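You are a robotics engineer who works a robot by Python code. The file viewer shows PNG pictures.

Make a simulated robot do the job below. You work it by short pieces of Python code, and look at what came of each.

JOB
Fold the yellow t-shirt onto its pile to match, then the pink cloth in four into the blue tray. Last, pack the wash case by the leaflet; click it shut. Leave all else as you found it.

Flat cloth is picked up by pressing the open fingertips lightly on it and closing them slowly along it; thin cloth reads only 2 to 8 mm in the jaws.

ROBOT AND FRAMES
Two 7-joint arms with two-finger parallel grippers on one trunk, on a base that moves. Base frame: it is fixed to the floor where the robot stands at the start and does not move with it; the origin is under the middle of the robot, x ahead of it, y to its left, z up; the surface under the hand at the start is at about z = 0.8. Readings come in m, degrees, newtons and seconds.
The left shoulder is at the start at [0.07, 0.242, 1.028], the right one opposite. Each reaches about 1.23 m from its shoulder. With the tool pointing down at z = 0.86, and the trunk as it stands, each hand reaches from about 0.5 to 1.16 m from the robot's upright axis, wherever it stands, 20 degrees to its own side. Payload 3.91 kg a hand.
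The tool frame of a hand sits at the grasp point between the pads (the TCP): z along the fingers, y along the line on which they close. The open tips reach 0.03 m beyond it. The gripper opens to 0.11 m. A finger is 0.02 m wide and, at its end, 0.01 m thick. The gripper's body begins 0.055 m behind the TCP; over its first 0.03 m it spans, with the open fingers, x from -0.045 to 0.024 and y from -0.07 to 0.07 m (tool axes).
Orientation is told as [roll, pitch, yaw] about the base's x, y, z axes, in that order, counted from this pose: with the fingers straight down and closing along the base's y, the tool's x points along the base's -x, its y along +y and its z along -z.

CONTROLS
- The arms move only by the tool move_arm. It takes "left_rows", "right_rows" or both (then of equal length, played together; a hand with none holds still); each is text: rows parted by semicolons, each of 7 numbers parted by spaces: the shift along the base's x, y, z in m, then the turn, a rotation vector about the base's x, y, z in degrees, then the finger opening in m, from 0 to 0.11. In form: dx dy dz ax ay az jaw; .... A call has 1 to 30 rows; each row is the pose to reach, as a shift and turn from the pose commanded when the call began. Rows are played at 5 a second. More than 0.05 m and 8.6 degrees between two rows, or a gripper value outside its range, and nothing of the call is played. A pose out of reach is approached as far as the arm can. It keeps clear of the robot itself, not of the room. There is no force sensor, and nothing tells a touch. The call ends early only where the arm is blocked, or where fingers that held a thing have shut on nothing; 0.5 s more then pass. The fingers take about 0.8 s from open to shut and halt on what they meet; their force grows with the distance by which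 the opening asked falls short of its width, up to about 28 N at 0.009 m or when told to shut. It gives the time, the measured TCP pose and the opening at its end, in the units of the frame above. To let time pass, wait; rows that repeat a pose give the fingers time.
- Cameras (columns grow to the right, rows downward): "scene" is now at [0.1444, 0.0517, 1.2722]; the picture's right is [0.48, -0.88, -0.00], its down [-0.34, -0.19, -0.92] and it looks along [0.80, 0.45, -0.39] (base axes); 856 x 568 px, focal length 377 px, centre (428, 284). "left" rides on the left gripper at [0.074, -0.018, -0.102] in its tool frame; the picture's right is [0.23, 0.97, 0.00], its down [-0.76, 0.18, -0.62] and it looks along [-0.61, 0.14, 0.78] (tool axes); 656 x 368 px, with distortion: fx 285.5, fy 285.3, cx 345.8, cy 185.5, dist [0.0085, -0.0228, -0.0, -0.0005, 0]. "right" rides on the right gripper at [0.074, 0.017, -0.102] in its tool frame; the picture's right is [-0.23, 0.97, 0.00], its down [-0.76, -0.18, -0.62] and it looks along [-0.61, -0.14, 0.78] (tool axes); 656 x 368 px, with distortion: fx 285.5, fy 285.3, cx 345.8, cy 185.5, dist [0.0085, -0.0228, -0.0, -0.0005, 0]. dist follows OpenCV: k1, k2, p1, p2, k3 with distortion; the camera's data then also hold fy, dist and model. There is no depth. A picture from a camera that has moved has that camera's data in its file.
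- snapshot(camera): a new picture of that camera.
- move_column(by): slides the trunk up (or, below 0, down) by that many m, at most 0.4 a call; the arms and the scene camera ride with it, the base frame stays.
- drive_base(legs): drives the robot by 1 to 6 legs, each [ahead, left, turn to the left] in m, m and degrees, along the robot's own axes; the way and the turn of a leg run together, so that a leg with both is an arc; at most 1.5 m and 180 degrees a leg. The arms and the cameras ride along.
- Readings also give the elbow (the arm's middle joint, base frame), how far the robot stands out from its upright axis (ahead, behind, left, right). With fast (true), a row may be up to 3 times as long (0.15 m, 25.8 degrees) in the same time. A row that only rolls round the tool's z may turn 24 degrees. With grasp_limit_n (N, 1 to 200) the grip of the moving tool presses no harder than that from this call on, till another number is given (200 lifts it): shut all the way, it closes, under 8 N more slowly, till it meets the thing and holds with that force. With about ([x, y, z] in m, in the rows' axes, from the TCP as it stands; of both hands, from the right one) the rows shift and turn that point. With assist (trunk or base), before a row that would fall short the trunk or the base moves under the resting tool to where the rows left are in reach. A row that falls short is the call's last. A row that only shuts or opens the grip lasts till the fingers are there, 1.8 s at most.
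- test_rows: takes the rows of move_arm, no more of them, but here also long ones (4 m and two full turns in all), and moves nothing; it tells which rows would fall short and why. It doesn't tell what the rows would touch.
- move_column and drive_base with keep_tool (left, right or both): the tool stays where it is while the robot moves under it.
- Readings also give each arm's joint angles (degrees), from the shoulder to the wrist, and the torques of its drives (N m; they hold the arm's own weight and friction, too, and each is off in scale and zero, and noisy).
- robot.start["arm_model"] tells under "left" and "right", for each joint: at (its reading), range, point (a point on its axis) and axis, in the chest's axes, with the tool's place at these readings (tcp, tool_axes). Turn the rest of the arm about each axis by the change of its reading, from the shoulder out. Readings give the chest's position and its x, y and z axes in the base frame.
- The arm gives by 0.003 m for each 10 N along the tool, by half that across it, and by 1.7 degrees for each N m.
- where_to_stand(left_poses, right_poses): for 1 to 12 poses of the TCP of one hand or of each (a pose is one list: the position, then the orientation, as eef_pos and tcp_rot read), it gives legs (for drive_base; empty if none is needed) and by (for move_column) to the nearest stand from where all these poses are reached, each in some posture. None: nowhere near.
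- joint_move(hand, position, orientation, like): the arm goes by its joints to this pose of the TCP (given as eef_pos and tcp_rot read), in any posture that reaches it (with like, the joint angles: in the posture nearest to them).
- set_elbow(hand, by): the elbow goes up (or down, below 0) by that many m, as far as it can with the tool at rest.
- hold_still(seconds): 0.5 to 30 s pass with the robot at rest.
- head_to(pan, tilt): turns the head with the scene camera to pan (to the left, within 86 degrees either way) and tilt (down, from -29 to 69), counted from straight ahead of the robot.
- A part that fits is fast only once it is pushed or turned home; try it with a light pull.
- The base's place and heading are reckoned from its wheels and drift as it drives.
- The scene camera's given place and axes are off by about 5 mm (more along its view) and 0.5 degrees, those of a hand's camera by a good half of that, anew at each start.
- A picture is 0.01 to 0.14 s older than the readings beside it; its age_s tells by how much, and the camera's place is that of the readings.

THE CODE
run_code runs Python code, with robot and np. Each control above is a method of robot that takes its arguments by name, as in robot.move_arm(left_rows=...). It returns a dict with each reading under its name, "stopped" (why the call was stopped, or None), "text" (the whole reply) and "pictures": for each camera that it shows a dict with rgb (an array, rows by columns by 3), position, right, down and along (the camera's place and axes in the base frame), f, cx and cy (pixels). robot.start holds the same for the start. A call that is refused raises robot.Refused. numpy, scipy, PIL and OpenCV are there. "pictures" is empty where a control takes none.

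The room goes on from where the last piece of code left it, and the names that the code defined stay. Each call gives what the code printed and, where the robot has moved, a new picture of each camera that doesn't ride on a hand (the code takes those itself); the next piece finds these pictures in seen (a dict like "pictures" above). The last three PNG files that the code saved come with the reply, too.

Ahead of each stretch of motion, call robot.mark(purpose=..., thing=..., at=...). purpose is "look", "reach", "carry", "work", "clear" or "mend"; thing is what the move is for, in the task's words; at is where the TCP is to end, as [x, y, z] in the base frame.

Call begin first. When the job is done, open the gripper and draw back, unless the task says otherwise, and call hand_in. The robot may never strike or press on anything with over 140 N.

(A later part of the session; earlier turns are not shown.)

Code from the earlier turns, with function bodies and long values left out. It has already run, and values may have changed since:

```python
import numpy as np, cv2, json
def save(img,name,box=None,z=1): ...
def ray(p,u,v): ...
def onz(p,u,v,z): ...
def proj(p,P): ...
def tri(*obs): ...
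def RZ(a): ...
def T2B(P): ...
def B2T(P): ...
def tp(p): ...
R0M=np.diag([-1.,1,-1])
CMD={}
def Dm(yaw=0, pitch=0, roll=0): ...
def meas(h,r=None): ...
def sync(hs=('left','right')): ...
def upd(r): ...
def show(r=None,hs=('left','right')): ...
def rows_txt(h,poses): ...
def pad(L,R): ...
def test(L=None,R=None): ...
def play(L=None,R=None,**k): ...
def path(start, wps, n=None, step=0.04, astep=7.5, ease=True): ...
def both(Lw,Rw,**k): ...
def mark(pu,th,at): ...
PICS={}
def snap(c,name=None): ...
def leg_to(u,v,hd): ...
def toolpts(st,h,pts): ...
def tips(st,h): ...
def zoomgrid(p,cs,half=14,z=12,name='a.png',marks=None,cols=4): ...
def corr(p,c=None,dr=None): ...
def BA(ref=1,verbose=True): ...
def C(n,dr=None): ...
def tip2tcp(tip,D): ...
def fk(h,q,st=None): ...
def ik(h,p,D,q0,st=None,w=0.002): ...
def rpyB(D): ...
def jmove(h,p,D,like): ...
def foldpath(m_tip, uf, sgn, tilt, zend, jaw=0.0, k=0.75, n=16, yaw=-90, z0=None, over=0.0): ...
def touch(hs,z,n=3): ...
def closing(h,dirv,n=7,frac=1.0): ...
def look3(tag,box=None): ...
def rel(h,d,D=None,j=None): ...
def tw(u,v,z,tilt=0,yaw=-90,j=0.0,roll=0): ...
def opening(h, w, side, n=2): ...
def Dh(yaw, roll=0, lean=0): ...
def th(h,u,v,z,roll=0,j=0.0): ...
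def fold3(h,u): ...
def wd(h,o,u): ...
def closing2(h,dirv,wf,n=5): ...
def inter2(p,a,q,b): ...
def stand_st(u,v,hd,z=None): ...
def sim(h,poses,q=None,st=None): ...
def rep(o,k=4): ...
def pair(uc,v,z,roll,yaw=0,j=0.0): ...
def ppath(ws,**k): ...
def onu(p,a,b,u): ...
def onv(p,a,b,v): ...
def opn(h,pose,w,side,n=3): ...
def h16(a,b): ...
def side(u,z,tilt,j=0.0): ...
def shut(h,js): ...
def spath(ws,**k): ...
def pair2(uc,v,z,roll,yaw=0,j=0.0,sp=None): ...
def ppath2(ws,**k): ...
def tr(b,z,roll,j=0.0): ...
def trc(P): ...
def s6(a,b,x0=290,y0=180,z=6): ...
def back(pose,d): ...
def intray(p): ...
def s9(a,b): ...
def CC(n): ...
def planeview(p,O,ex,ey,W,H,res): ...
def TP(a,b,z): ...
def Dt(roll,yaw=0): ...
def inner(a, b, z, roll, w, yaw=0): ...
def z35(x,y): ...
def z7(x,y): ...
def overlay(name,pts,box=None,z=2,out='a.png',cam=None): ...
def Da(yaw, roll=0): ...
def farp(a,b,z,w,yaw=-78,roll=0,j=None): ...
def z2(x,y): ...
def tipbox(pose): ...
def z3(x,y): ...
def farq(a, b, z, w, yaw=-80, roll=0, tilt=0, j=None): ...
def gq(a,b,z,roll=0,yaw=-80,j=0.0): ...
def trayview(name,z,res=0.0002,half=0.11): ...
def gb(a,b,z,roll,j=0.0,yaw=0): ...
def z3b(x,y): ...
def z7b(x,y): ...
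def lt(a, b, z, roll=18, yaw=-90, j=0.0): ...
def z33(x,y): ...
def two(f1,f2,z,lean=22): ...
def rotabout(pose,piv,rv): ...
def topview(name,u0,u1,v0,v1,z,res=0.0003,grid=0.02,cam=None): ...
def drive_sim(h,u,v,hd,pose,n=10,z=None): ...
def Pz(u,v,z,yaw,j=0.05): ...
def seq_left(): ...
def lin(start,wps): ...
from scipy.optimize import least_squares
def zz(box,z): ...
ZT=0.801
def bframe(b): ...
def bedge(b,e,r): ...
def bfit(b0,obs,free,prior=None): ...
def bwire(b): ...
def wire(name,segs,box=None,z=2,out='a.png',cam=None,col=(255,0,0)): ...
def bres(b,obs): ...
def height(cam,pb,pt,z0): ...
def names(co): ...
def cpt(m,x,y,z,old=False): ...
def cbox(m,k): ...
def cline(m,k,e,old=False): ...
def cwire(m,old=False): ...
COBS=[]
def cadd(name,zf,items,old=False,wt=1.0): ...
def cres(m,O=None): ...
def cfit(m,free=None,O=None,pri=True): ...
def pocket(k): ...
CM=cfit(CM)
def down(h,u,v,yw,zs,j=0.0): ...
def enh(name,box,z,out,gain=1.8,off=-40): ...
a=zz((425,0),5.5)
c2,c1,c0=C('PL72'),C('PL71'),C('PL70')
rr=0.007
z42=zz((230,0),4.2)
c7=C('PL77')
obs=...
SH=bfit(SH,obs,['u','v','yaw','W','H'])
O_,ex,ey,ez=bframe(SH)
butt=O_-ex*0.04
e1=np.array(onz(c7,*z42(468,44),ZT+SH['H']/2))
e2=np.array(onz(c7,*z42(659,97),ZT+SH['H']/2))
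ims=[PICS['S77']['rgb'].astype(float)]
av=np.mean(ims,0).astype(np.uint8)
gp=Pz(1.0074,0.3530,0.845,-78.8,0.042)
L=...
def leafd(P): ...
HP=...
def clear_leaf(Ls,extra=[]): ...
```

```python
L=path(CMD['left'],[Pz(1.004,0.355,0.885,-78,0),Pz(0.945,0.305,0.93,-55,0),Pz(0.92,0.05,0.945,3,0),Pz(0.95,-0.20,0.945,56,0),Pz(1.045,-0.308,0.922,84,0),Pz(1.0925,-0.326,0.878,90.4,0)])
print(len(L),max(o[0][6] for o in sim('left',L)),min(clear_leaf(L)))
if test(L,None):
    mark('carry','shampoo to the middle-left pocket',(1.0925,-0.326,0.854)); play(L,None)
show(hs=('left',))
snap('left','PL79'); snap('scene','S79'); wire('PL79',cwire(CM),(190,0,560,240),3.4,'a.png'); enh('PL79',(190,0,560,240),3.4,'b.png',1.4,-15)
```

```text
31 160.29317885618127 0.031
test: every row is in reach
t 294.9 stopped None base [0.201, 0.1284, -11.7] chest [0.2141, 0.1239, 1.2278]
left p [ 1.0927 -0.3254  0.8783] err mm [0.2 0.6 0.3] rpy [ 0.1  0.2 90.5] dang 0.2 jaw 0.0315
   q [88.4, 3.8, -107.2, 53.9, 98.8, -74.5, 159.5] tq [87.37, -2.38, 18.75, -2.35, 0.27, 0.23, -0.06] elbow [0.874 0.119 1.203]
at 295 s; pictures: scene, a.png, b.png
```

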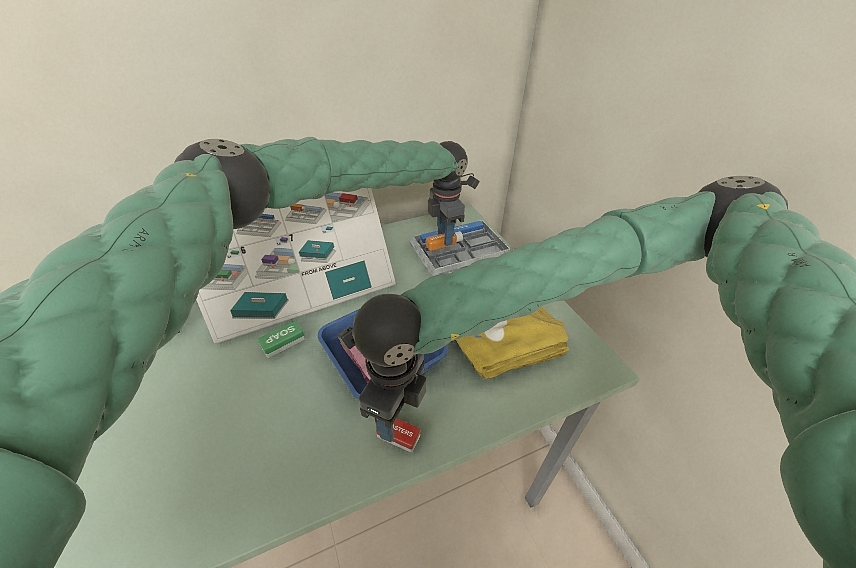

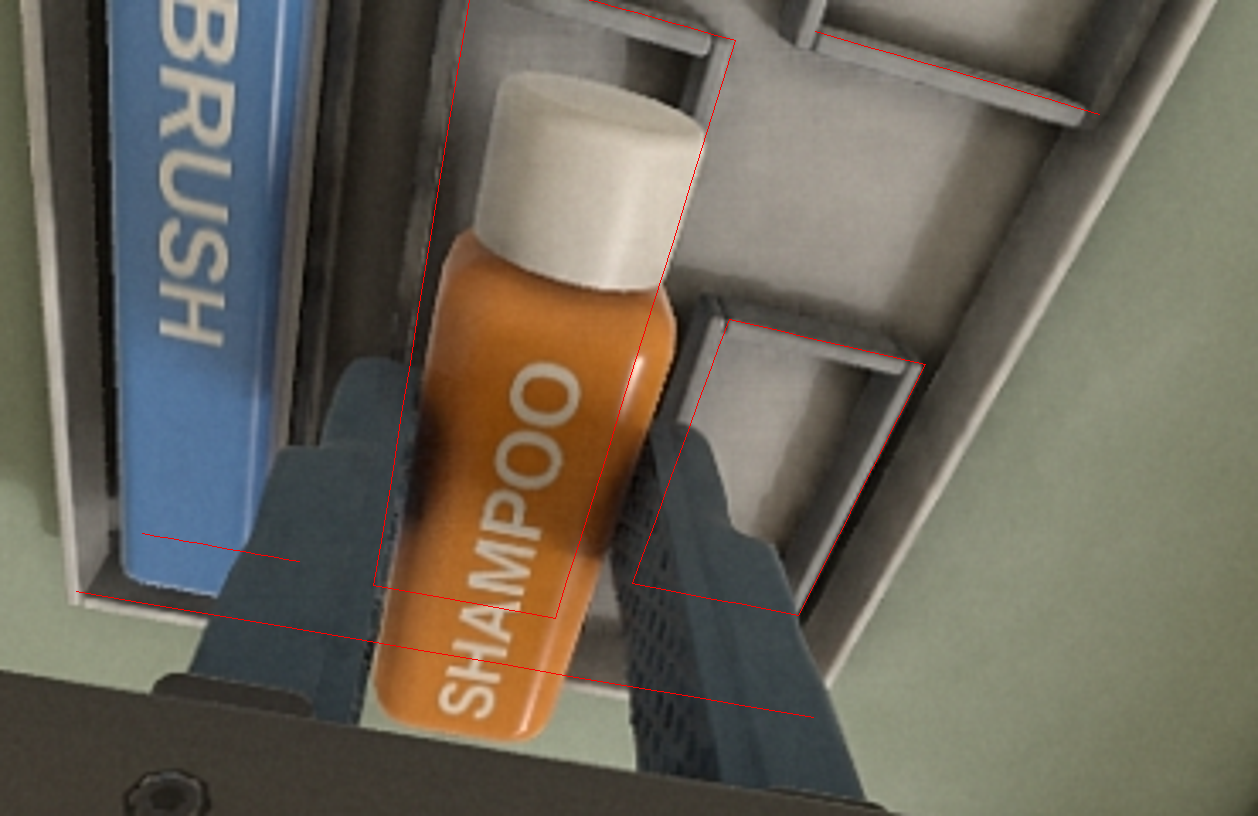

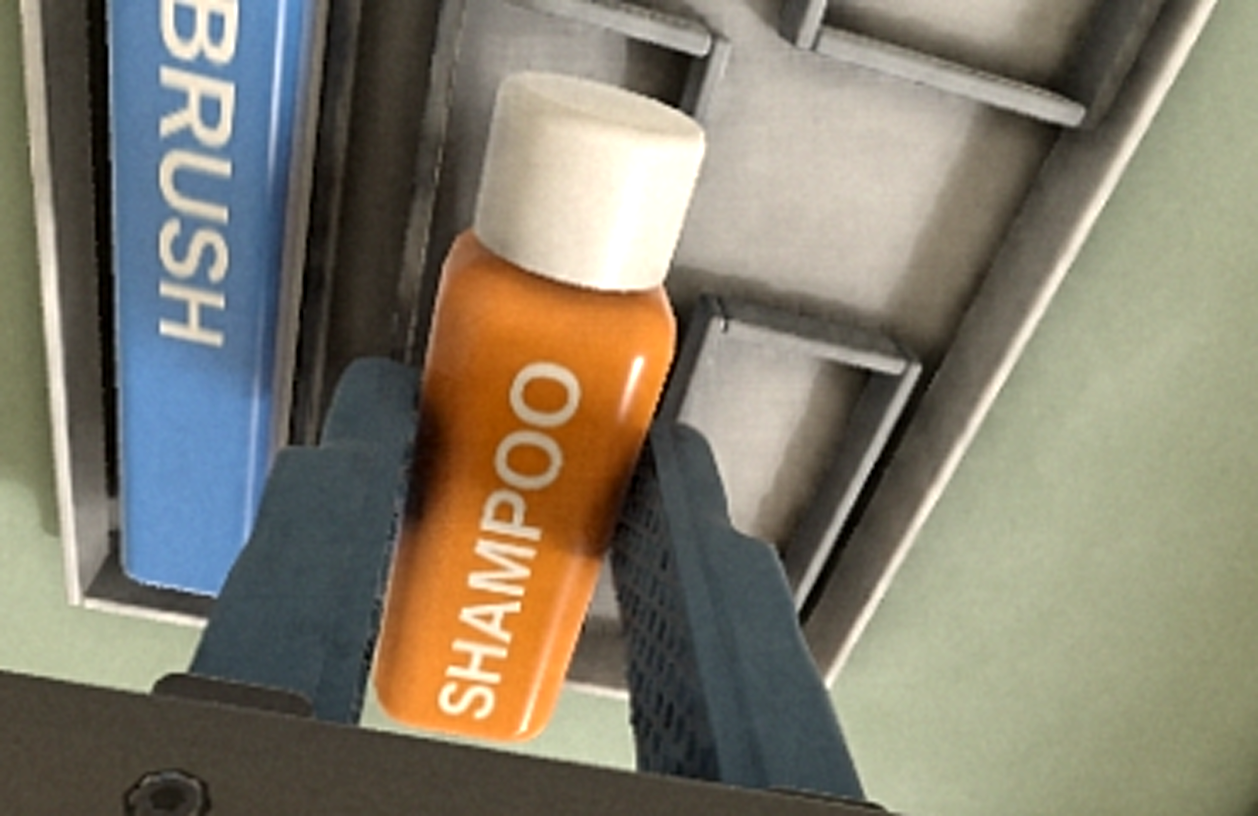

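```python
SHAPE=[k for k in CM if k not in('u','v','yaw','du','dv','dy')]
PO={}
def gm(m,name,old):
    g='old' if old else name
    o=PO.get(g,(0,0,0)); return dict(m,u=m['u']+o[0],v=m['v']+o[1],yaw=m['yaw']+o[2],du=0,dv=0,dy=0)
def cfit2(m,shape=True):
    groups=sorted({('old' if o[5] else o[0]) for o in COBS}); free=SHAPE if shape else []
    def unpack(x):
        mm=dict(m,**dict(zip(free,x[:len(free)])))
        for i,g in enumerate(groups): PO[g]=tuple(x[len(free)+3*i:len(free)+3*i+3])
        return mm
    def res(mm):
        out=[]
        for name,o,d,k,e,old,f in COBS:
            A,B=cline(gm(mm,name,old),k,e); n=np.cross(d,B-A); n/=np.linalg.norm(n); out.append((o-A)@n/abs((mm['zp']-o[2])/d[2])*f)
        return out
    def f(x):
        mm=unpack(x); r=res(mm)
        for g in groups:
            s=(0.01,0.01,2) if g=='old' else (0.004,0.004,1.0); r+=[PO[g][i]/s[i] for i in range(3)]
        return np.array(r)
    x0=[m[k] for k in free]+[t for g in groups for t in PO.get(g,(0,0,0))]
    s=least_squares(f,x0,x_scale=[0.002]*len(free)+[0.002,0.002,1]*len(groups),loss='soft_l1',f_scale=0.7)
    mm=unpack(s.x); r=np.array(res(mm))
    if shape: print({k:round(float(mm[k]),4) for k in free})
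    print({g:np.round([PO[g][0]*1e3,PO[g][1]*1e3,PO[g][2]],2).tolist() for g in groups})
    print('rms',r.std().round(2),[(COBS[i][0],COBS[i][3],COBS[i][4],round(float(r[i]),1)) for i in np.where(abs(r)>1.1)[0]]); return mm
def pocket(k,name=None):
    m=gm(CM,name,False); N,F,Lf,Rt,z=cbox(m,k); return cpt(m,(N+F)/2,(Lf+Rt)/2,z),m['yaw']
cadd('PL76',zz((240,0),4.3),[('rim','N',69,10),('rim','N',49,700),('rim','L',1090,3),('rim','FL',1200,20),('rim','F',812,795),('fl','N',168,20),('fl','NR',145,340),('fl','FR',361,382),('fl','F',428,15),('fl','L',395,3),('sh','N',521,10),('sh','NR',396,594),('sh','F',795,15),('sh','F',620,520),('sh','R',550,626),('sh','L',765,0),
 ('tb','NL',890,42),('tb','FL',1076,96),('tb','N',690,550),('pl','NL',368,670),('pl','L',545,703),('pl','N',314,925),('pl','F',487,945),('so','FL',333,597),('so','F',273,920),('so','L',110,555)])
z34=zz((190,0),3.4)
cadd('PL79',z34,[('rim','F',30,20),('rim','FL',75,602),('rim','L',200,623),('rim','L',610,690),('rim','N',1205,10),('rim','N',832,675),('sh','R',570,4),('sh','R',700,42),('sh','N',721,50),('sh','N',703,105),('sh','F',455,10),('sh','F',412,250),('fl','FR',716,321),('fl','NR',913,368),('fl','N',802,595),('fl','F',684,410),('so','L',830,42),('so','L',1070,112),('so','F',812,15)])
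CM=cfit2(CM)
P,yw=pocket('sh','PL79'); print('pocket',P,yw)
p,D,j=meas('left'); c9=C('PL79'); zb=p[2]-0.0441
ob=[(c9,z34(440,275),(0,1,1),rr),(c9,z34(378,650),(0,1,1),rr),(c9,z34(672,365),(0,-1,1),rr),(c9,z34(560,700),(0,-1,1),rr),(c9,z34(465,734),(1,0,1),rr)]
S2=bfit(dict(u=p[0],v=p[1]+0.01,yaw=0.4,L=0.08,W=0.0315,H=0.029,z0=zb),ob,['u','v','yaw'])
O_,ex,ey,ez=bframe(S2); butt=O_+ex*0.04
e1=np.array(onz(c9,*z34(503,82),zb+0.0145)); e2=np.array(onz(c9,*z34(703,135),zb+0.0145)); print('butt',butt,'cap',(e1+e2)/2,np.linalg.norm(e1-e2),'centre',(butt+(e1+e2)/2)/2,'tcp',p)
```

```text
{'zr': 0.8264, 'zp': 0.8199, 'hu': 0.0771, 'hv': 0.1101, 'tbN': 0.0366, 'tbF': 0.0671, 'tbL': 0.0979, 'tbR': -0.0985, 'shN': -0.0161, 'shF': 0.0218, 'shL': 0.099, 'shR': -0.0067, 'plN': -0.0176, 'plF': 0.0238, 'plL': -0.0243, 'plR': -0.0997, 'soN': -0.0727, 'soF': -0.027, 'soL': -0.0105, 'soR': -0.1002, 'flN': -0.0653, 'flF': -0.029, 'flL': 0.0868, 'flR': 0.0315}
{'PL73': [-0.55, 0.9, 0.16], 'PL74': [-0.35, 0.49, -0.1], 'PL76': [0.91, 0.49, -0.06], 'PL79': [1.08, 1.57, 0.15], 'old': [-5.78, 2.38, -0.14]}
rms 0.44 [('PR66', 'fl', 'L', -1.4), ('PL73', 'tb', 'N', 1.6), ('PL74', 'rim', 'F', -1.3), ('PL74', 'rim', 'F', -1.5), ('PL74', 'rim', 'F', 1.1), ('PL76', 'rim', 'L', 1.3), ('PL79', 'sh', 'F', -1.5)]
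pocket [ 1.09378093 -0.32536256  0.81991594] 0.6485175987672507
{'u': 1.0921, 'v': -0.3139, 'yaw': 0.8339, 'L': 0.08, 'W': 0.0315, 'H': 0.029, 'z0': 0.8342} 
 sd {'u': 0.0003, 'v': 0.0008, 'yaw': 0.4746} 
 res [ 0.5  0.3  0.6  0.3 -0. ]
butt [ 1.09149776 -0.27385434  0.8342    ] cap [ 1.0927964  -0.37121637  0.8487    ] 0.025184331111811318 centre [ 1.09214708 -0.32253536  0.84145   ] tcp [ 1.09265109 -0.32540221  0.8783    ]
at 295 s; pictures: none, as the robot has not moved
```

```python
U,V,Y=1.0937,-0.3275,90.35
play(down('left',U,V,Y,(0.872,0.866,0.8615)),None); show(hs=('left',))
e=meas('left')[0][2]-CMD['left'][0][2]
if e<0.0008:
    play(down('left',U,V,Y,(0.857,0.8538)),None); show(hs=('left',))
snap('left','PL80'); snap('scene','S80'); enh('PL80',(190,0,560,240),3.4,'b.png',1.4,-15); save(PICS['S80']['rgb'],'c.png',(410,200,522,285),11)
```

```text
t 296.5 stopped None base [0.2009, 0.1284, -11.7] chest [0.2141, 0.1237, 1.2278]
left p [ 1.094  -0.3265  0.8614] err mm [ 0.3  1.  -0.1] rpy [ 0.1  0.2 90.4] dang 0.2 jaw 0.0315
   q [87.2, 3.3, -107.1, 52.6, 98.2, -74.0, 159.0] tq [88.47, -0.45, 14.57, -1.37, 0.19, -0.2, -0.02] elbow [0.872 0.115 1.191]
t 297.1 stopped None base [0.201, 0.1284, -11.7] chest [0.214, 0.1238, 1.2278]
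left p [ 1.0941 -0.3266  0.8545] err mm [0.4 0.9 0.7] rpy [ 0.1  0.1 90.4] dang 0.1 jaw 0.0315
   q [86.6, 3.1, -107.1, 52.1, 97.9, -73.8, 158.8] tq [85.58, -1.25, 17.79, -2.6, 0.0, 0.53, -0.1] elbow [0.872 0.113 1.186]
at 297 s; pictures: scene, b.png, c.png
```

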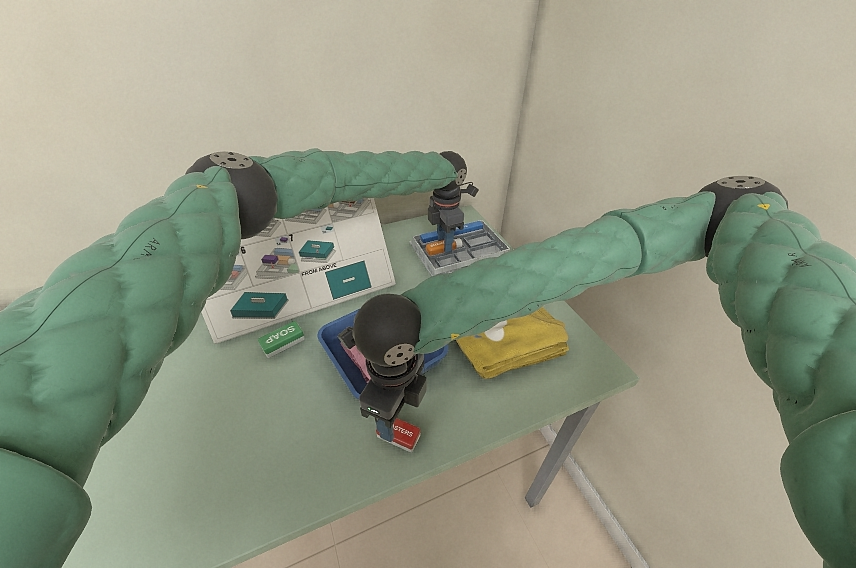

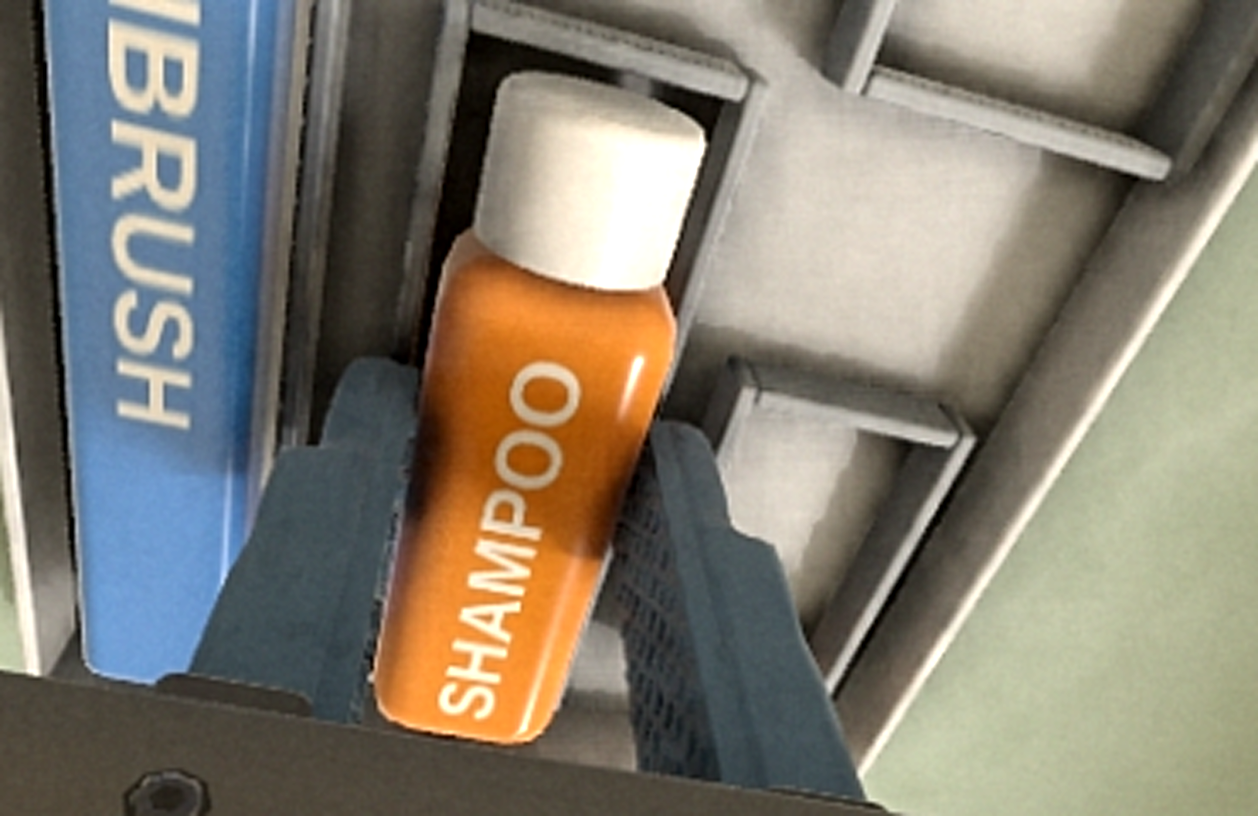

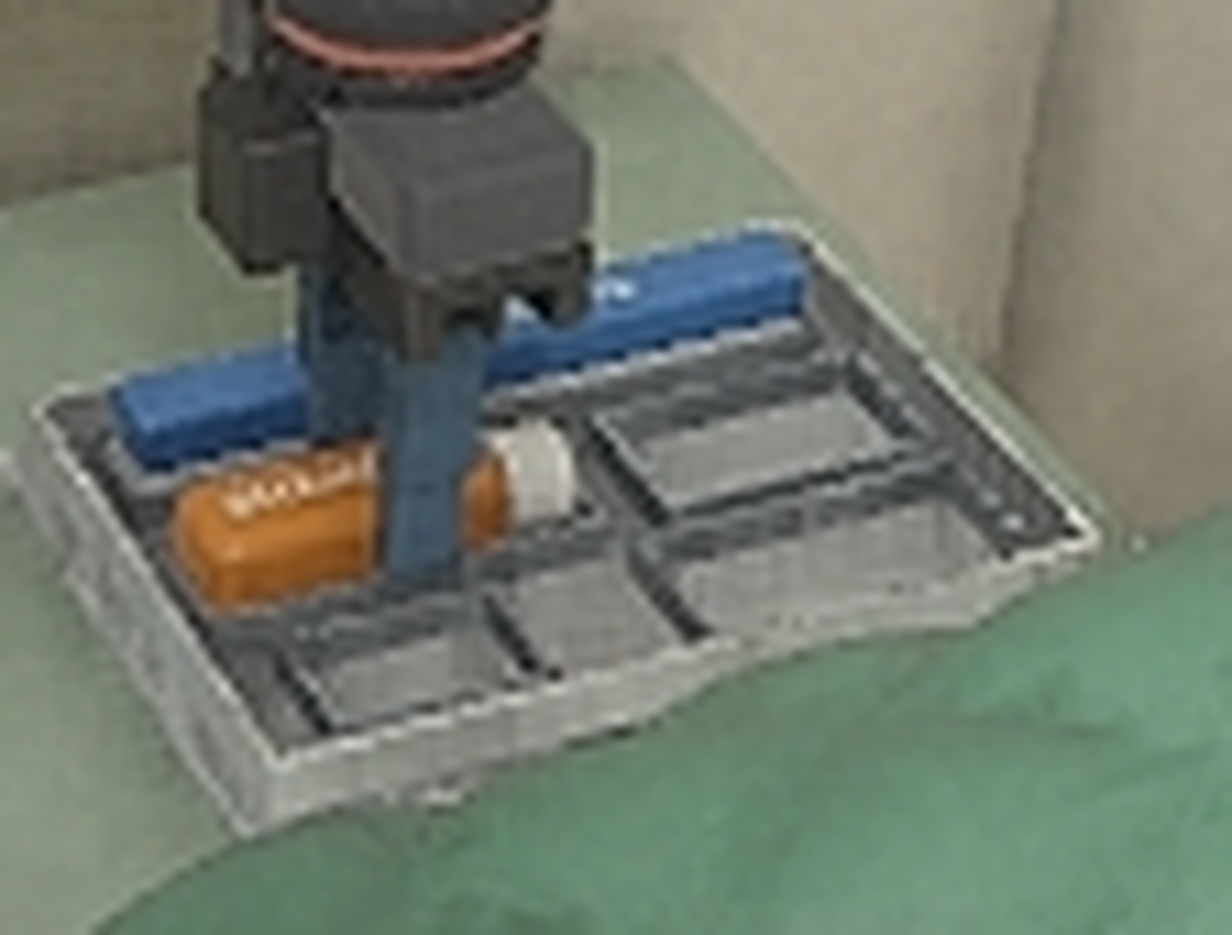

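```python
snap('right','PR80')
save(av,'a.png',(252,312,316,365),16)
save(PICS['PR80']['rgb'],'b.png',(295,22,405,165),7.5)
save(PICS['PL70']['rgb'],'c.png',(325,172,395,232),14)
```

```text
at 297 s; pictures: a.png, b.png, c.png
```

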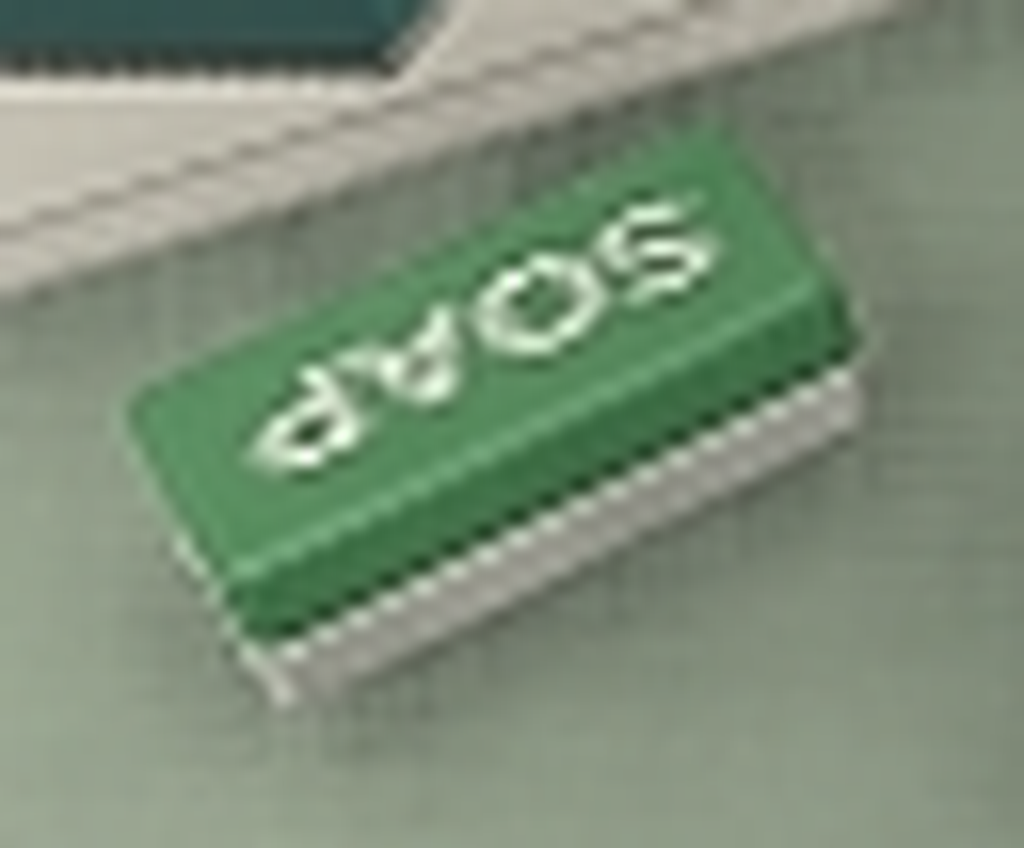

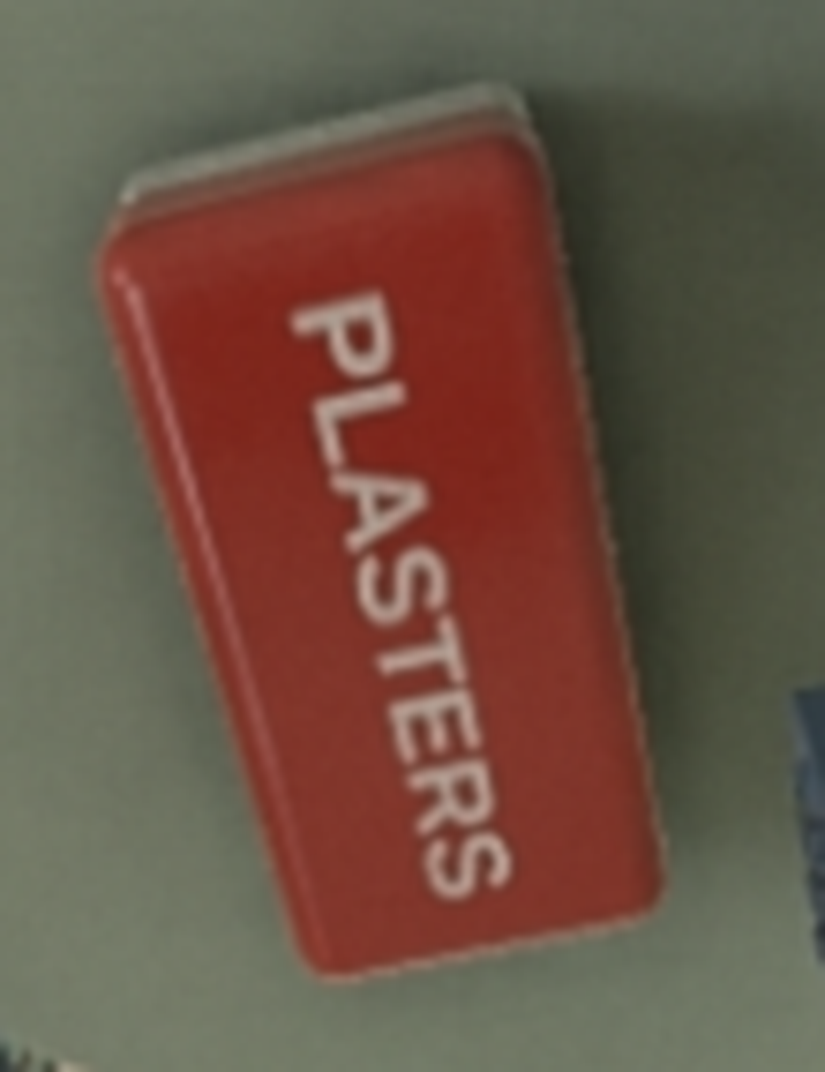

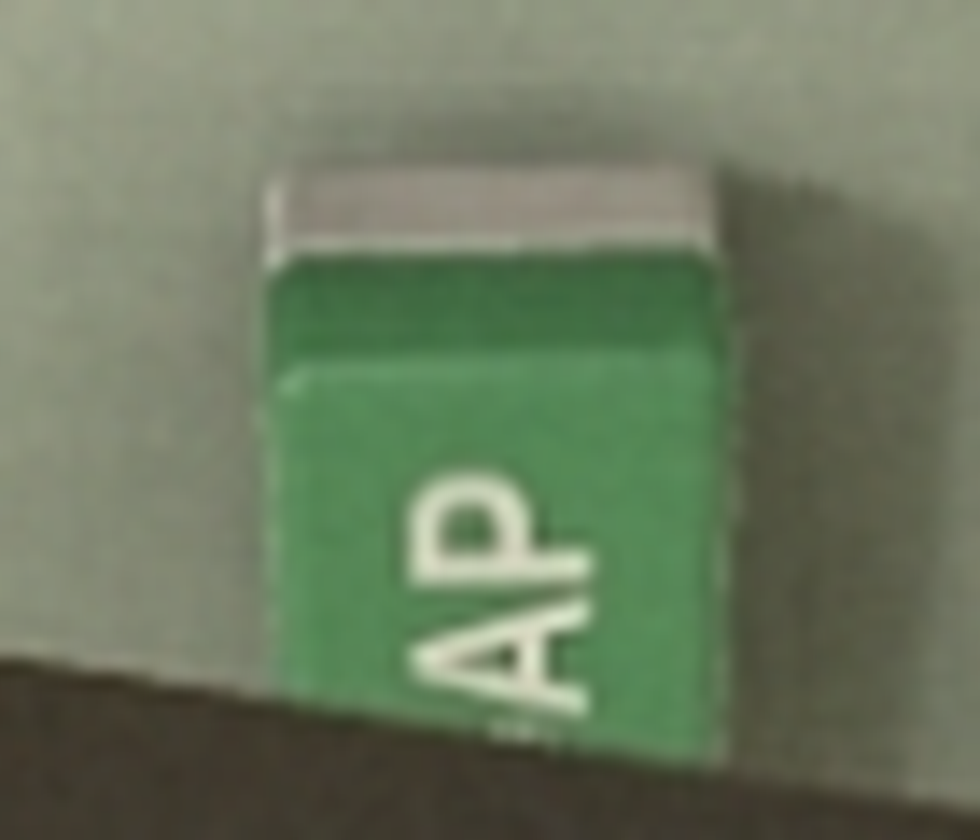

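```python
g=zz((295,22),7.5); c=C('PR80')
obP=[(c,g(160,176),(1,0,-1),0.001),(c,g(470,82),(1,0,-1),0.001),(c,g(103,310),(0,-1,1),0.003),(c,g(290,940),(0,-1,1),0.003),(c,g(560,260),(0,1,1),0.003),(c,g(664,860),(0,1,1),0.003),(c,g(360,978),(-1,0,1),0.003),(c,g(630,924),(-1,0,1),0.003)]
PLA=bfit(dict(u=0.648,v=-0.035,yaw=-46.5,L=0.069,W=0.035,H=0.028),obP,['u','v','yaw','L','W','H'],dict(H=(0.028,0.002)))
g6=zz((0,10),6); c6=C('PR46')
ob6=[(c6,g6(740,150),(1,0,-1),0.001),(c6,g6(990,405),(1,0,-1),0.001),(c6,g6(440,208),(0,-1,1),0.003),(c6,g6(135,595),(0,-1,1),0.003),(c6,g6(150,668),(-1,0,1),0.003),(c6,g6(410,865),(-1,0,1),0.003),(c6,g6(520,868),(0,1,1),0.003),(c6,g6(640,765),(0,1,1),0.003),(c6,g6(520,162),(1,-1,0),0.003)]
bfit(dict(PLA,yaw=PLA['yaw']-0.14),ob6,['u','v','L','W','H'],dict(L=(0.069,0.001),W=(0.035,0.001)))
s16=zz((252,312),16); l14=zz((325,172),14); cS=dict(C('S77'),wt=0.5); c0=C('PL70')
obS=[(cS,s16(310,705),(0,-1,-1),0.001),(cS,s16(850,435),(0,-1,-1),0.001),(cS,s16(160,378),(0,1,1),0.003),(cS,s16(690,118),(0,1,1),0.003),(cS,s16(775,195),(-1,0,1),0.003),(cS,s16(160,500),(1,0,1),0.003),
(c0,l14(300,170),(1,0,-1),0.001),(c0,l14(690,160),(1,0,-1),0.001),(c0,l14(265,400),(0,-1,1),0.003),(c0,l14(277,680),(0,-1,1),0.003),(c0,l14(735,400),(0,1,1),0.003),(c0,l14(727,750),(0,1,1),0.003)]
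SO=bfit(dict(u=0.93,v=0.125,yaw=12,L=0.083,W=0.04,H=0.028),obS,['u','v','yaw','L','W','H'],dict(L=(0.0835,0.001),H=(0.029,0.002)))
```

```text
{'u': 0.6534, 'v': -0.0374, 'yaw': -46.4418, 'L': 0.0677, 'W': 0.0356, 'H': 0.028} 
 sd {'u': 0.0007, 'v': 0.0005, 'yaw': 0.6345, 'L': 0.0014, 'W': 0.0008, 'H': 0.002} 
 res [-0.7  0.7 -0.3  0.3  0.  -0.  -0.1  0.1  0. ]
{'u': 0.6489, 'v': -0.0353, 'yaw': -46.5818, 'L': 0.0688, 'W': 0.0357, 'H': 0.0267} 
 sd {'u': 0.0007, 'v': 0.0005, 'L': 0.001, 'W': 0.0006, 'H': 0.0011} 
 res [ 0.2 -0.3  0.5  0.3 -0.3 -0.   0.   0.4 -0.2 -0.2  0.7]
{'u': 0.9397, 'v': 0.124, 'yaw': 15.5213, 'L': 0.0835, 'W': 0.0395, 'H': 0.0289} 
 sd {'u': 0.0008, 'v': 0.0011, 'yaw': 1.5874, 'L': 0.001, 'W': 0.0013, 'H': 0.0019} 
 res [ 0.1  0.2 -0.2 -0.   0.1 -0.   0.1 -0.1 -0.2  0.1 -0.2  0.2  0.  -0.1]
at 297 s; pictures: none, as the robot has not moved
```

```python
mark('clear','shampoo',(1.094,-0.327,0.89))
play([Pz(1.0937,-0.3275,0.8545,90.35,0.038)]*3,None); print(meas('left')[2])
L=path(CMD['left'],[Pz(1.0935,-0.327,0.885,90,0.038),Pz(1.03,-0.29,0.93,80,0.06),Pz(0.94,-0.12,0.94,48,0.1),Pz(0.93,0.07,0.92,20,0.1),Pz(0.9397,0.124,0.885,15.5,0.1)])
gpR=Pz(0.653,-0.0373,0.8475,-136.5,0.052)
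R0=path(CMD['right'],[Pz(0.6525,-0.037,0.878,-136.5,0.052),gpR],n=6); R=[CMD['right']]*(len(L)-6)+R0
print(len(L),min(clear_leaf(L)),max(o[0][6] for o in sim('left',L))); rep(sim('right',R0))
if meas('left')[2]>0.035 and test(L,R):
    mark('reach','plasters (right), soap (left)',gpR[0]); play(L,R)
show(); look3('81')
```

```text
0.0376
18 0.025 159.01860777049927
   [  83.   27. -103.  134. -105.   83.   45.] 0.0 [ 0.594 -0.529  1.158]
   [  81.   27. -105.  132. -110.   82.   44.] 0.0 [ 0.591 -0.528  1.134]
   [  80.   27. -106.  132. -110.   81.   44.] 0.0 [ 0.59  -0.527  1.13 ]
test: every row is in reach
t 302.9 stopped None base [0.2009, 0.1284, -11.7] chest [0.2123, 0.1284, 1.2243]
left p [0.9404 0.125  0.8841] err mm [ 0.7  1.  -0.9] rpy [ 0.1  0.2 15.5] dang 0.2 jaw 0.0996
   q [97.1, 54.9, -115.6, 116.7, 84.4, -70.4, 97.3] tq [56.33, -6.52, 19.47, 1.47, 0.39, 0.04, -0.1] elbow [0.827 0.585 1.251]
right p [ 0.6531 -0.037   0.8481] err mm [0.1 0.3 0.6] rpy [-1.000e-01 -2.000e-01 -1.365e+02] dang 0.2 jaw 0.0521
   q [80.3, 27.6, -105.5, 131.8, -110.3, 81.4, 43.6] tq [37.44, 2.24, 12.65, 6.2, 0.05, -0.01, 0.18] elbow [ 0.584 -0.525  1.131]
at 303 s; pictures: scene, a.png
```

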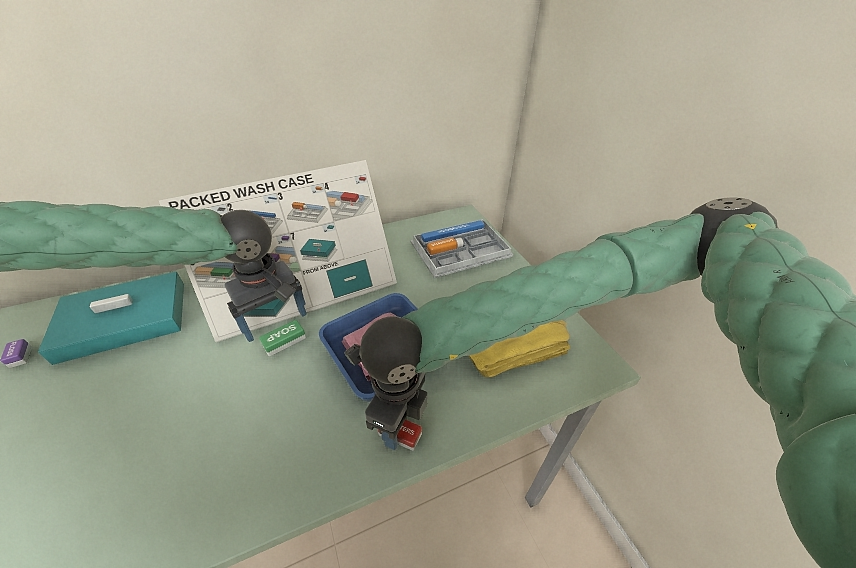

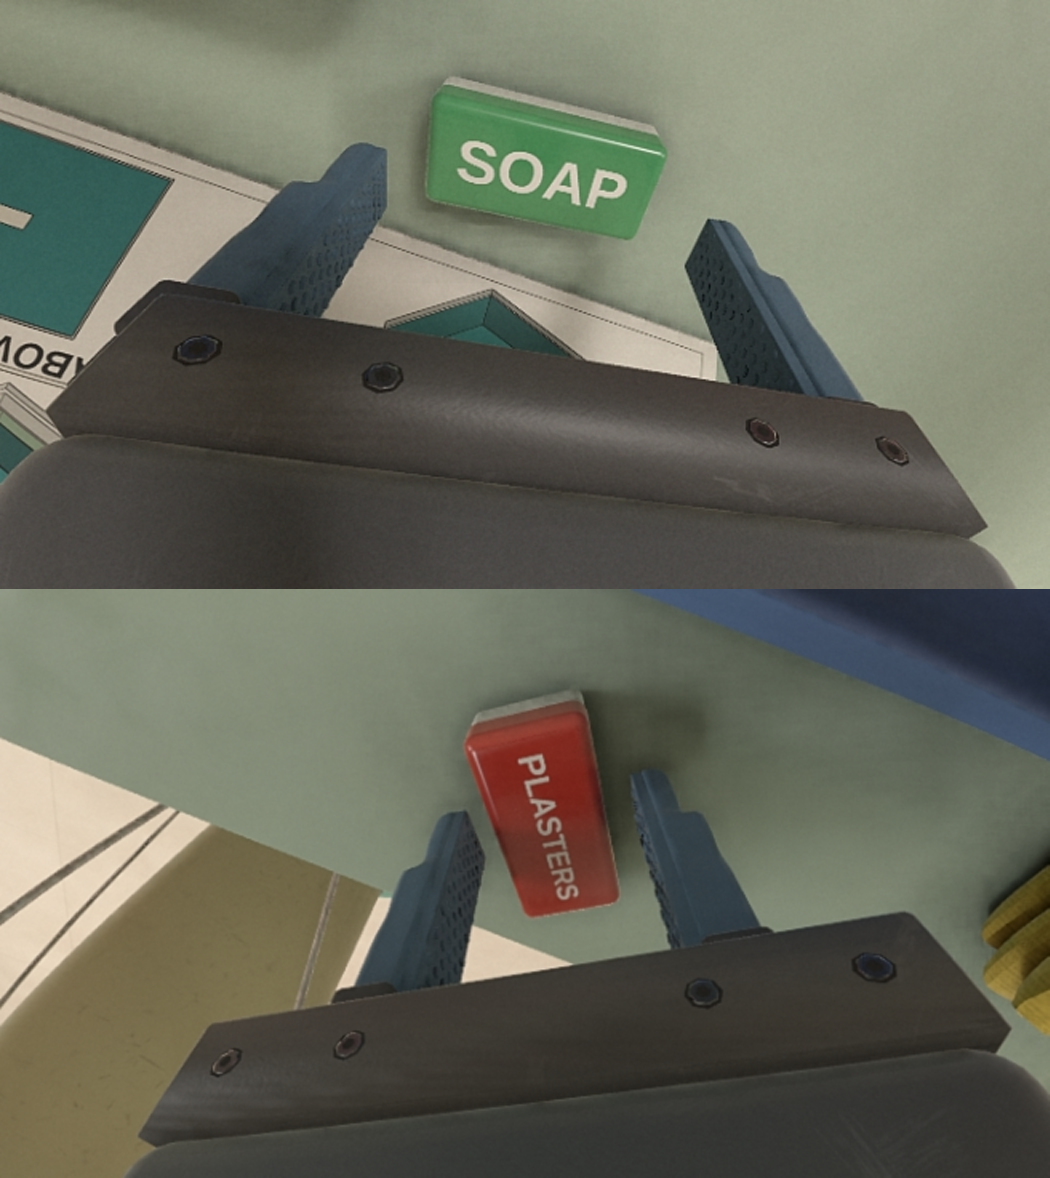

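```python
play(None,[(gpR[0],gpR[1],0.0)],grasp_limit_n=9); show(hs=('right',))
snap('right','PR82'); save(PICS['PR82']['rgb'],'b.png',(270,50,410,215),6.5)
save(PICS['PL81']['rgb'],'a.png',(255,38,425,160),7)
```

```text
t 304.8 stopped None base [0.2009, 0.1284, -11.7] chest [0.2122, 0.1284, 1.2244]
right p [ 0.6529 -0.0371  0.8474] err mm [-0.1  0.2 -0.1] rpy [   0.    -0.2 -136.5] dang 0.2 jaw 0.0353
   q [80.2, 27.6, -105.5, 131.8, -110.4, 81.4, 43.6] tq [39.76, 1.33, 14.43, 7.41, 0.33, 0.06, -0.02] elbow [ 0.584 -0.525  1.131]
at 305 s; pictures: scene, b.png, a.png
```

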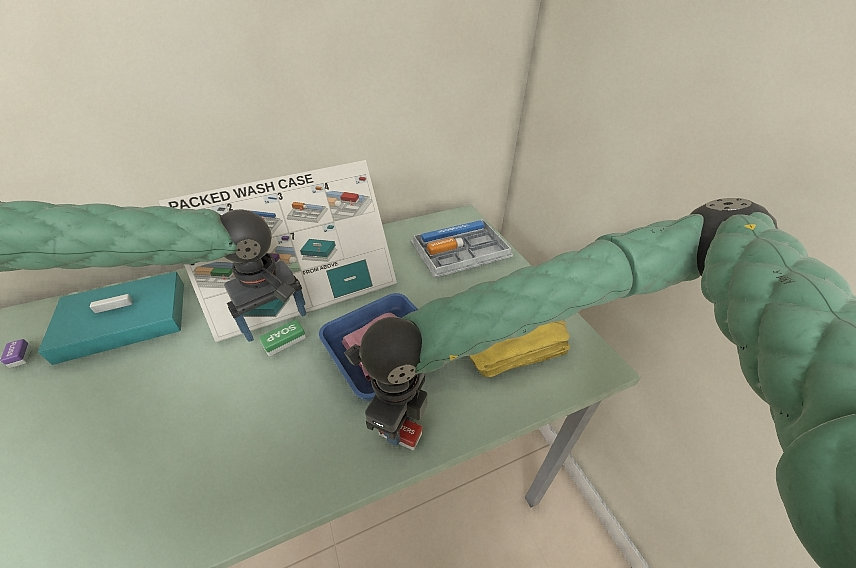

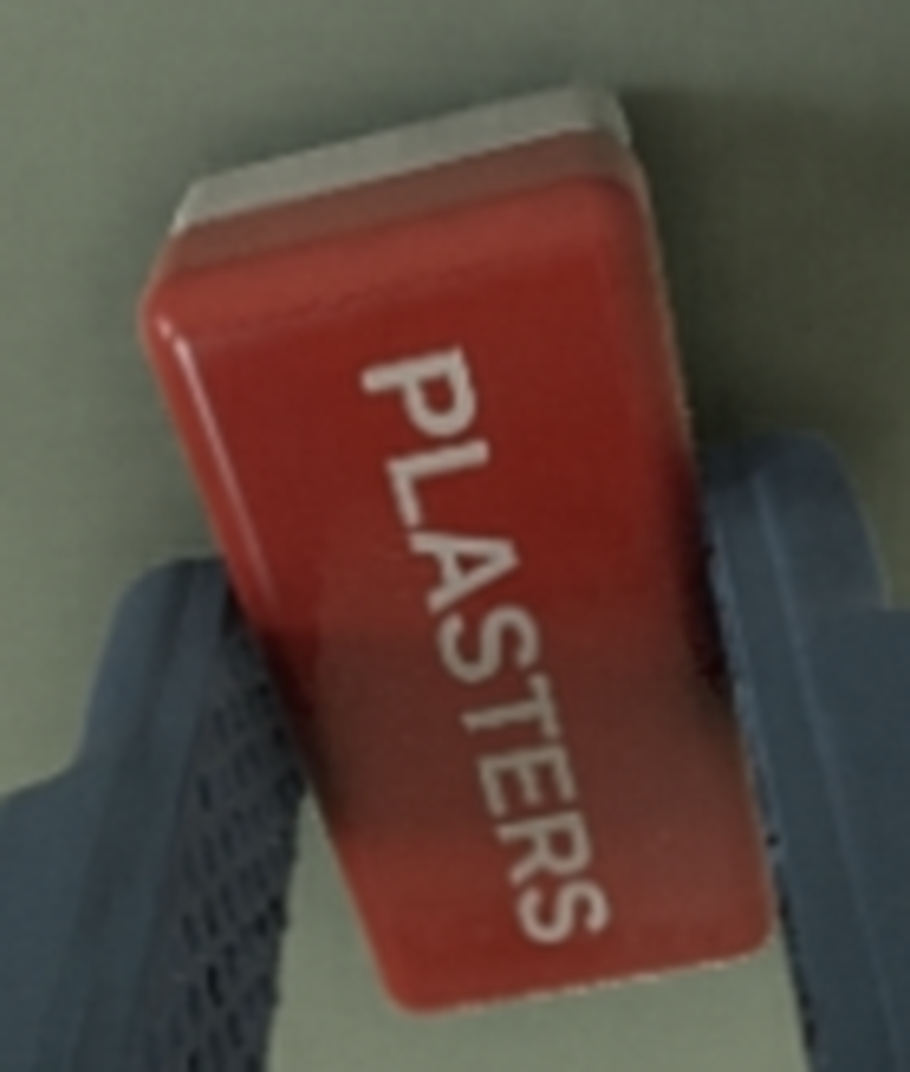

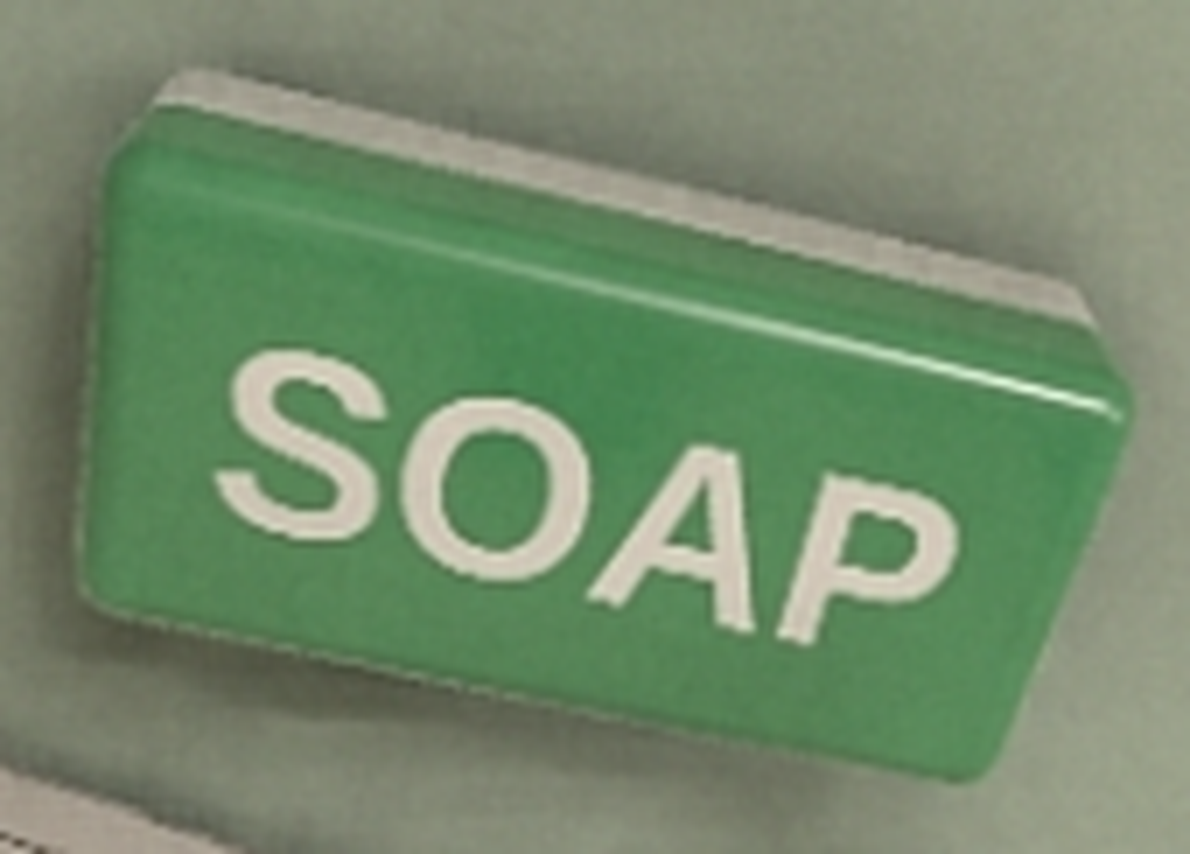

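```python
g=zz((270,50),6.5); c=C('PR82')
ob=[(c,g(215,178),(1,0,-1),0.001),(c,g(570,86),(1,0,-1),0.001),(c,g(150,365),(0,-1,1),0.003),(c,g(378,970),(0,-1,1),0.003),(c,g(660,260),(0,1,1),0.003),(c,g(770,880),(0,1,1),0.003),(c,g(440,1013),(-1,0,1),0.003),(c,g(740,962),(-1,0,1),0.003)]
P2=bfit(dict(PLA),ob,['u','v','yaw','L','W','H'],dict(L=(0.069,0.0007),W=(0.0357,0.0005),H=(0.027,0.002)))
def inhand(h,b):
    p,D,j=meas(h); M=D.as_matrix()@R0M; O_,ex,ey,ez=bframe(b); d=M.T@(O_-p); yawt=np.degrees(np.arctan2(-M[1,0],-M[0,0]))
    return d, ((b['yaw']-yawt+45)%90)-45
PLH=inhand('right',P2); print('plasters in hand',PLH)
g=zz((255,38),7); c=C('PL81')
ob=[(c,g(230,72),(0,-1,-1),0.001),(c,g(1060,278),(0,-1,-1),0.001),(c,g(100,210),(-1,0,1),0.003),(c,g(78,560),(-1,0,1),0.003),(c,g(1126,450),(1,0,1),0.003),(c,g(1005,750),(1,0,1),0.003),(c,g(140,620),(0,1,1),0.003),(c,g(930,780),(0,1,1),0.003)]
SO=bfit(SO,ob+obS[6:],['u','v','yaw','L','W','H'],dict(L=(0.0835,0.001),W=(0.0393,0.001)))
P,yw=pocket('pl','PL79'); print(P,yw)
R=path(CMD['right'],[Pz(0.655,-0.038,0.885,-136,0),Pz(0.74,-0.075,0.94,-128,0),Pz(0.90,-0.16,0.95,-112,0),Pz(1.03,-0.32,0.935,-96,0),Pz(P[0]-0.004,P[1]+0.006,0.895,-89.6,0),Pz(P[0],P[1],0.88,-89.6,0)])
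o=sim('right',R); print(len(R),min(x[2][1] for x in o),min(clear_leaf(R))); rep(o)
def handpts(pose,h):
    p,D,j=pose; M=D.as_matrix()@R0M; s=-1 if h=='left' else 1
    q=[(0.105,s*0.04,-0.09),(0.105,0,-0.09),(0.09,s*0.02,-0.13)]+[(x,y,z) for x in(0.024,-0.048) for y in(-0.07,0,0.07) for z in(-0.055,-0.11)]+[(0.05*np.cos(t),0.05*np.sin(t),z) for t in np.arange(6) for z in(-0.15,-0.2,-0.24)]+[(0,j/2+0.016,0.02),(0,-j/2-0.016,0.02)]
    return np.array([p+M@np.array(x) for x in q])
def gap(Ls,Rs):
    Ls,Rs=pad(Ls,Rs) if len(Ls)!=len(Rs) else (Ls,Rs)
    return [round(float(np.min(np.linalg.norm(handpts(a,'left')[:,None]-handpts(b,'right')[None],axis=2))),3) for a,b in zip(Ls,Rs)]
print(gap([CMD['left']]*len(R),R))
```

```text
{'u': 0.6533, 'v': -0.0387, 'yaw': -46.3527, 'L': 0.0689, 'W': 0.0357, 'H': 0.0264} 
 sd {'u': 0.0004, 'v': 0.0003, 'yaw': 0.4882, 'L': 0.0006, 'W': 0.0004, 'H': 0.0009} 
 res [-0.3  0.2  0.3 -0.3  0.4 -0.3 -0.3  0.1 -0.1  0.1 -0.3]
plasters in hand (array([-0.00066223,  0.00152903,  0.04640259]), np.float64(0.14734615087843395))
{'u': 0.9401, 'v': 0.1238, 'yaw': 15.4889, 'L': 0.0835, 'W': 0.0392, 'H': 0.0284} 
 sd {'u': 0.0004, 'v': 0.0003, 'yaw': 0.4685, 'L': 0.0007, 'W': 0.0007, 'H': 0.0013} 
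 res [-0.1 -0.4  0.1 -0.1  0.  -0.2  0.1  0.   0.3  0.1  0.3  0.5 -0.3  0.1
  0.  -0.1]
[ 1.09527198 -0.43349481  0.81991594] 0.6485175987672507
21 -0.548358231001068 0.08
   [  82.   28. -104.  133. -108.   82.   43.] 0.0 [ 0.588 -0.528  1.143]
   [ 87.  30. -99. 128. -99.  83.  29.] 0.0 [ 0.58  -0.543  1.193]
   [ 89.  30. -98. 111. -94.  83.  -2.] 0.0 [ 0.578 -0.546  1.21 ]
   [ 89.  30. -97.  91. -91.  82. -37.] 0.0 [ 0.578 -0.546  1.207]
   [ 87.  29. -97.  72. -90.  81. -63.] 0.0 [ 0.588 -0.536  1.194]
   [ 84.  26. -97.  59. -90.  79. -77.] 0.0 [ 0.604 -0.515  1.168]
   [ 84.  26. -97.  59. -90.  79. -77.] 0.0 [ 0.604 -0.515  1.168]
[0.107, 0.104, 0.099, 0.092, 0.09, 0.086, 0.087, 0.101, 0.103, 0.117, 0.143, 0.178, 0.215, 0.251, 0.283, 0.315, 0.343, 0.368, 0.387, 0.4, 0.409]
at 305 s; pictures: none, as the robot has not moved
```

```python
gpL=Pz(0.9398,0.1232,0.8488,-0+15.5,0.1)
L0=path(CMD['left'],[gpL],n=5); L=[CMD['left']]*(len(R)-5)+L0
if test(L,R):
    mark('carry','plasters to the middle-right pocket',(P[0],P[1],0.857)); play(L,R)
show()
snap('right','PR83'); snap('scene','S83'); snap('left','PL83')
wire('PR83',cwire(gm(CM,'PL79',False)),(170,0,540,240),3.4,'a.png'); enh('PR83',(170,0,540,240),3.4,'b.png',1.5,-15)
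```

```text
test: every row is in reach
t 309.5 stopped None base [0.201, 0.1284, -11.7] chest [0.2148, 0.127, 1.2271]
left p [0.9403 0.1246 0.8487] err mm [ 0.5  1.4 -0.1] rpy [ 0.   0.2 15.5] dang 0.2 jaw 0.0996
   q [94.4, 54.2, -116.6, 115.6, 81.6, -68.0, 98.0] tq [56.98, -2.61, 20.01, 1.68, 0.12, -0.36, 0.22] elbow [0.831 0.58  1.238]
right p [ 1.0958 -0.4332  0.8796] err mm [ 0.5  0.3 -0.4] rpy [  0.1  -0.2 -89.6] dang 0.2 jaw 0.0353
   q [84.3, 26.2, -96.8, 60.2, -90.4, 78.8, -75.9] tq [55.18, 1.9, 12.26, 0.28, -0.16, -0.16, 0.06] elbow [ 0.599 -0.516  1.173]
at 309 s; pictures: scene, a.png, b.png
```

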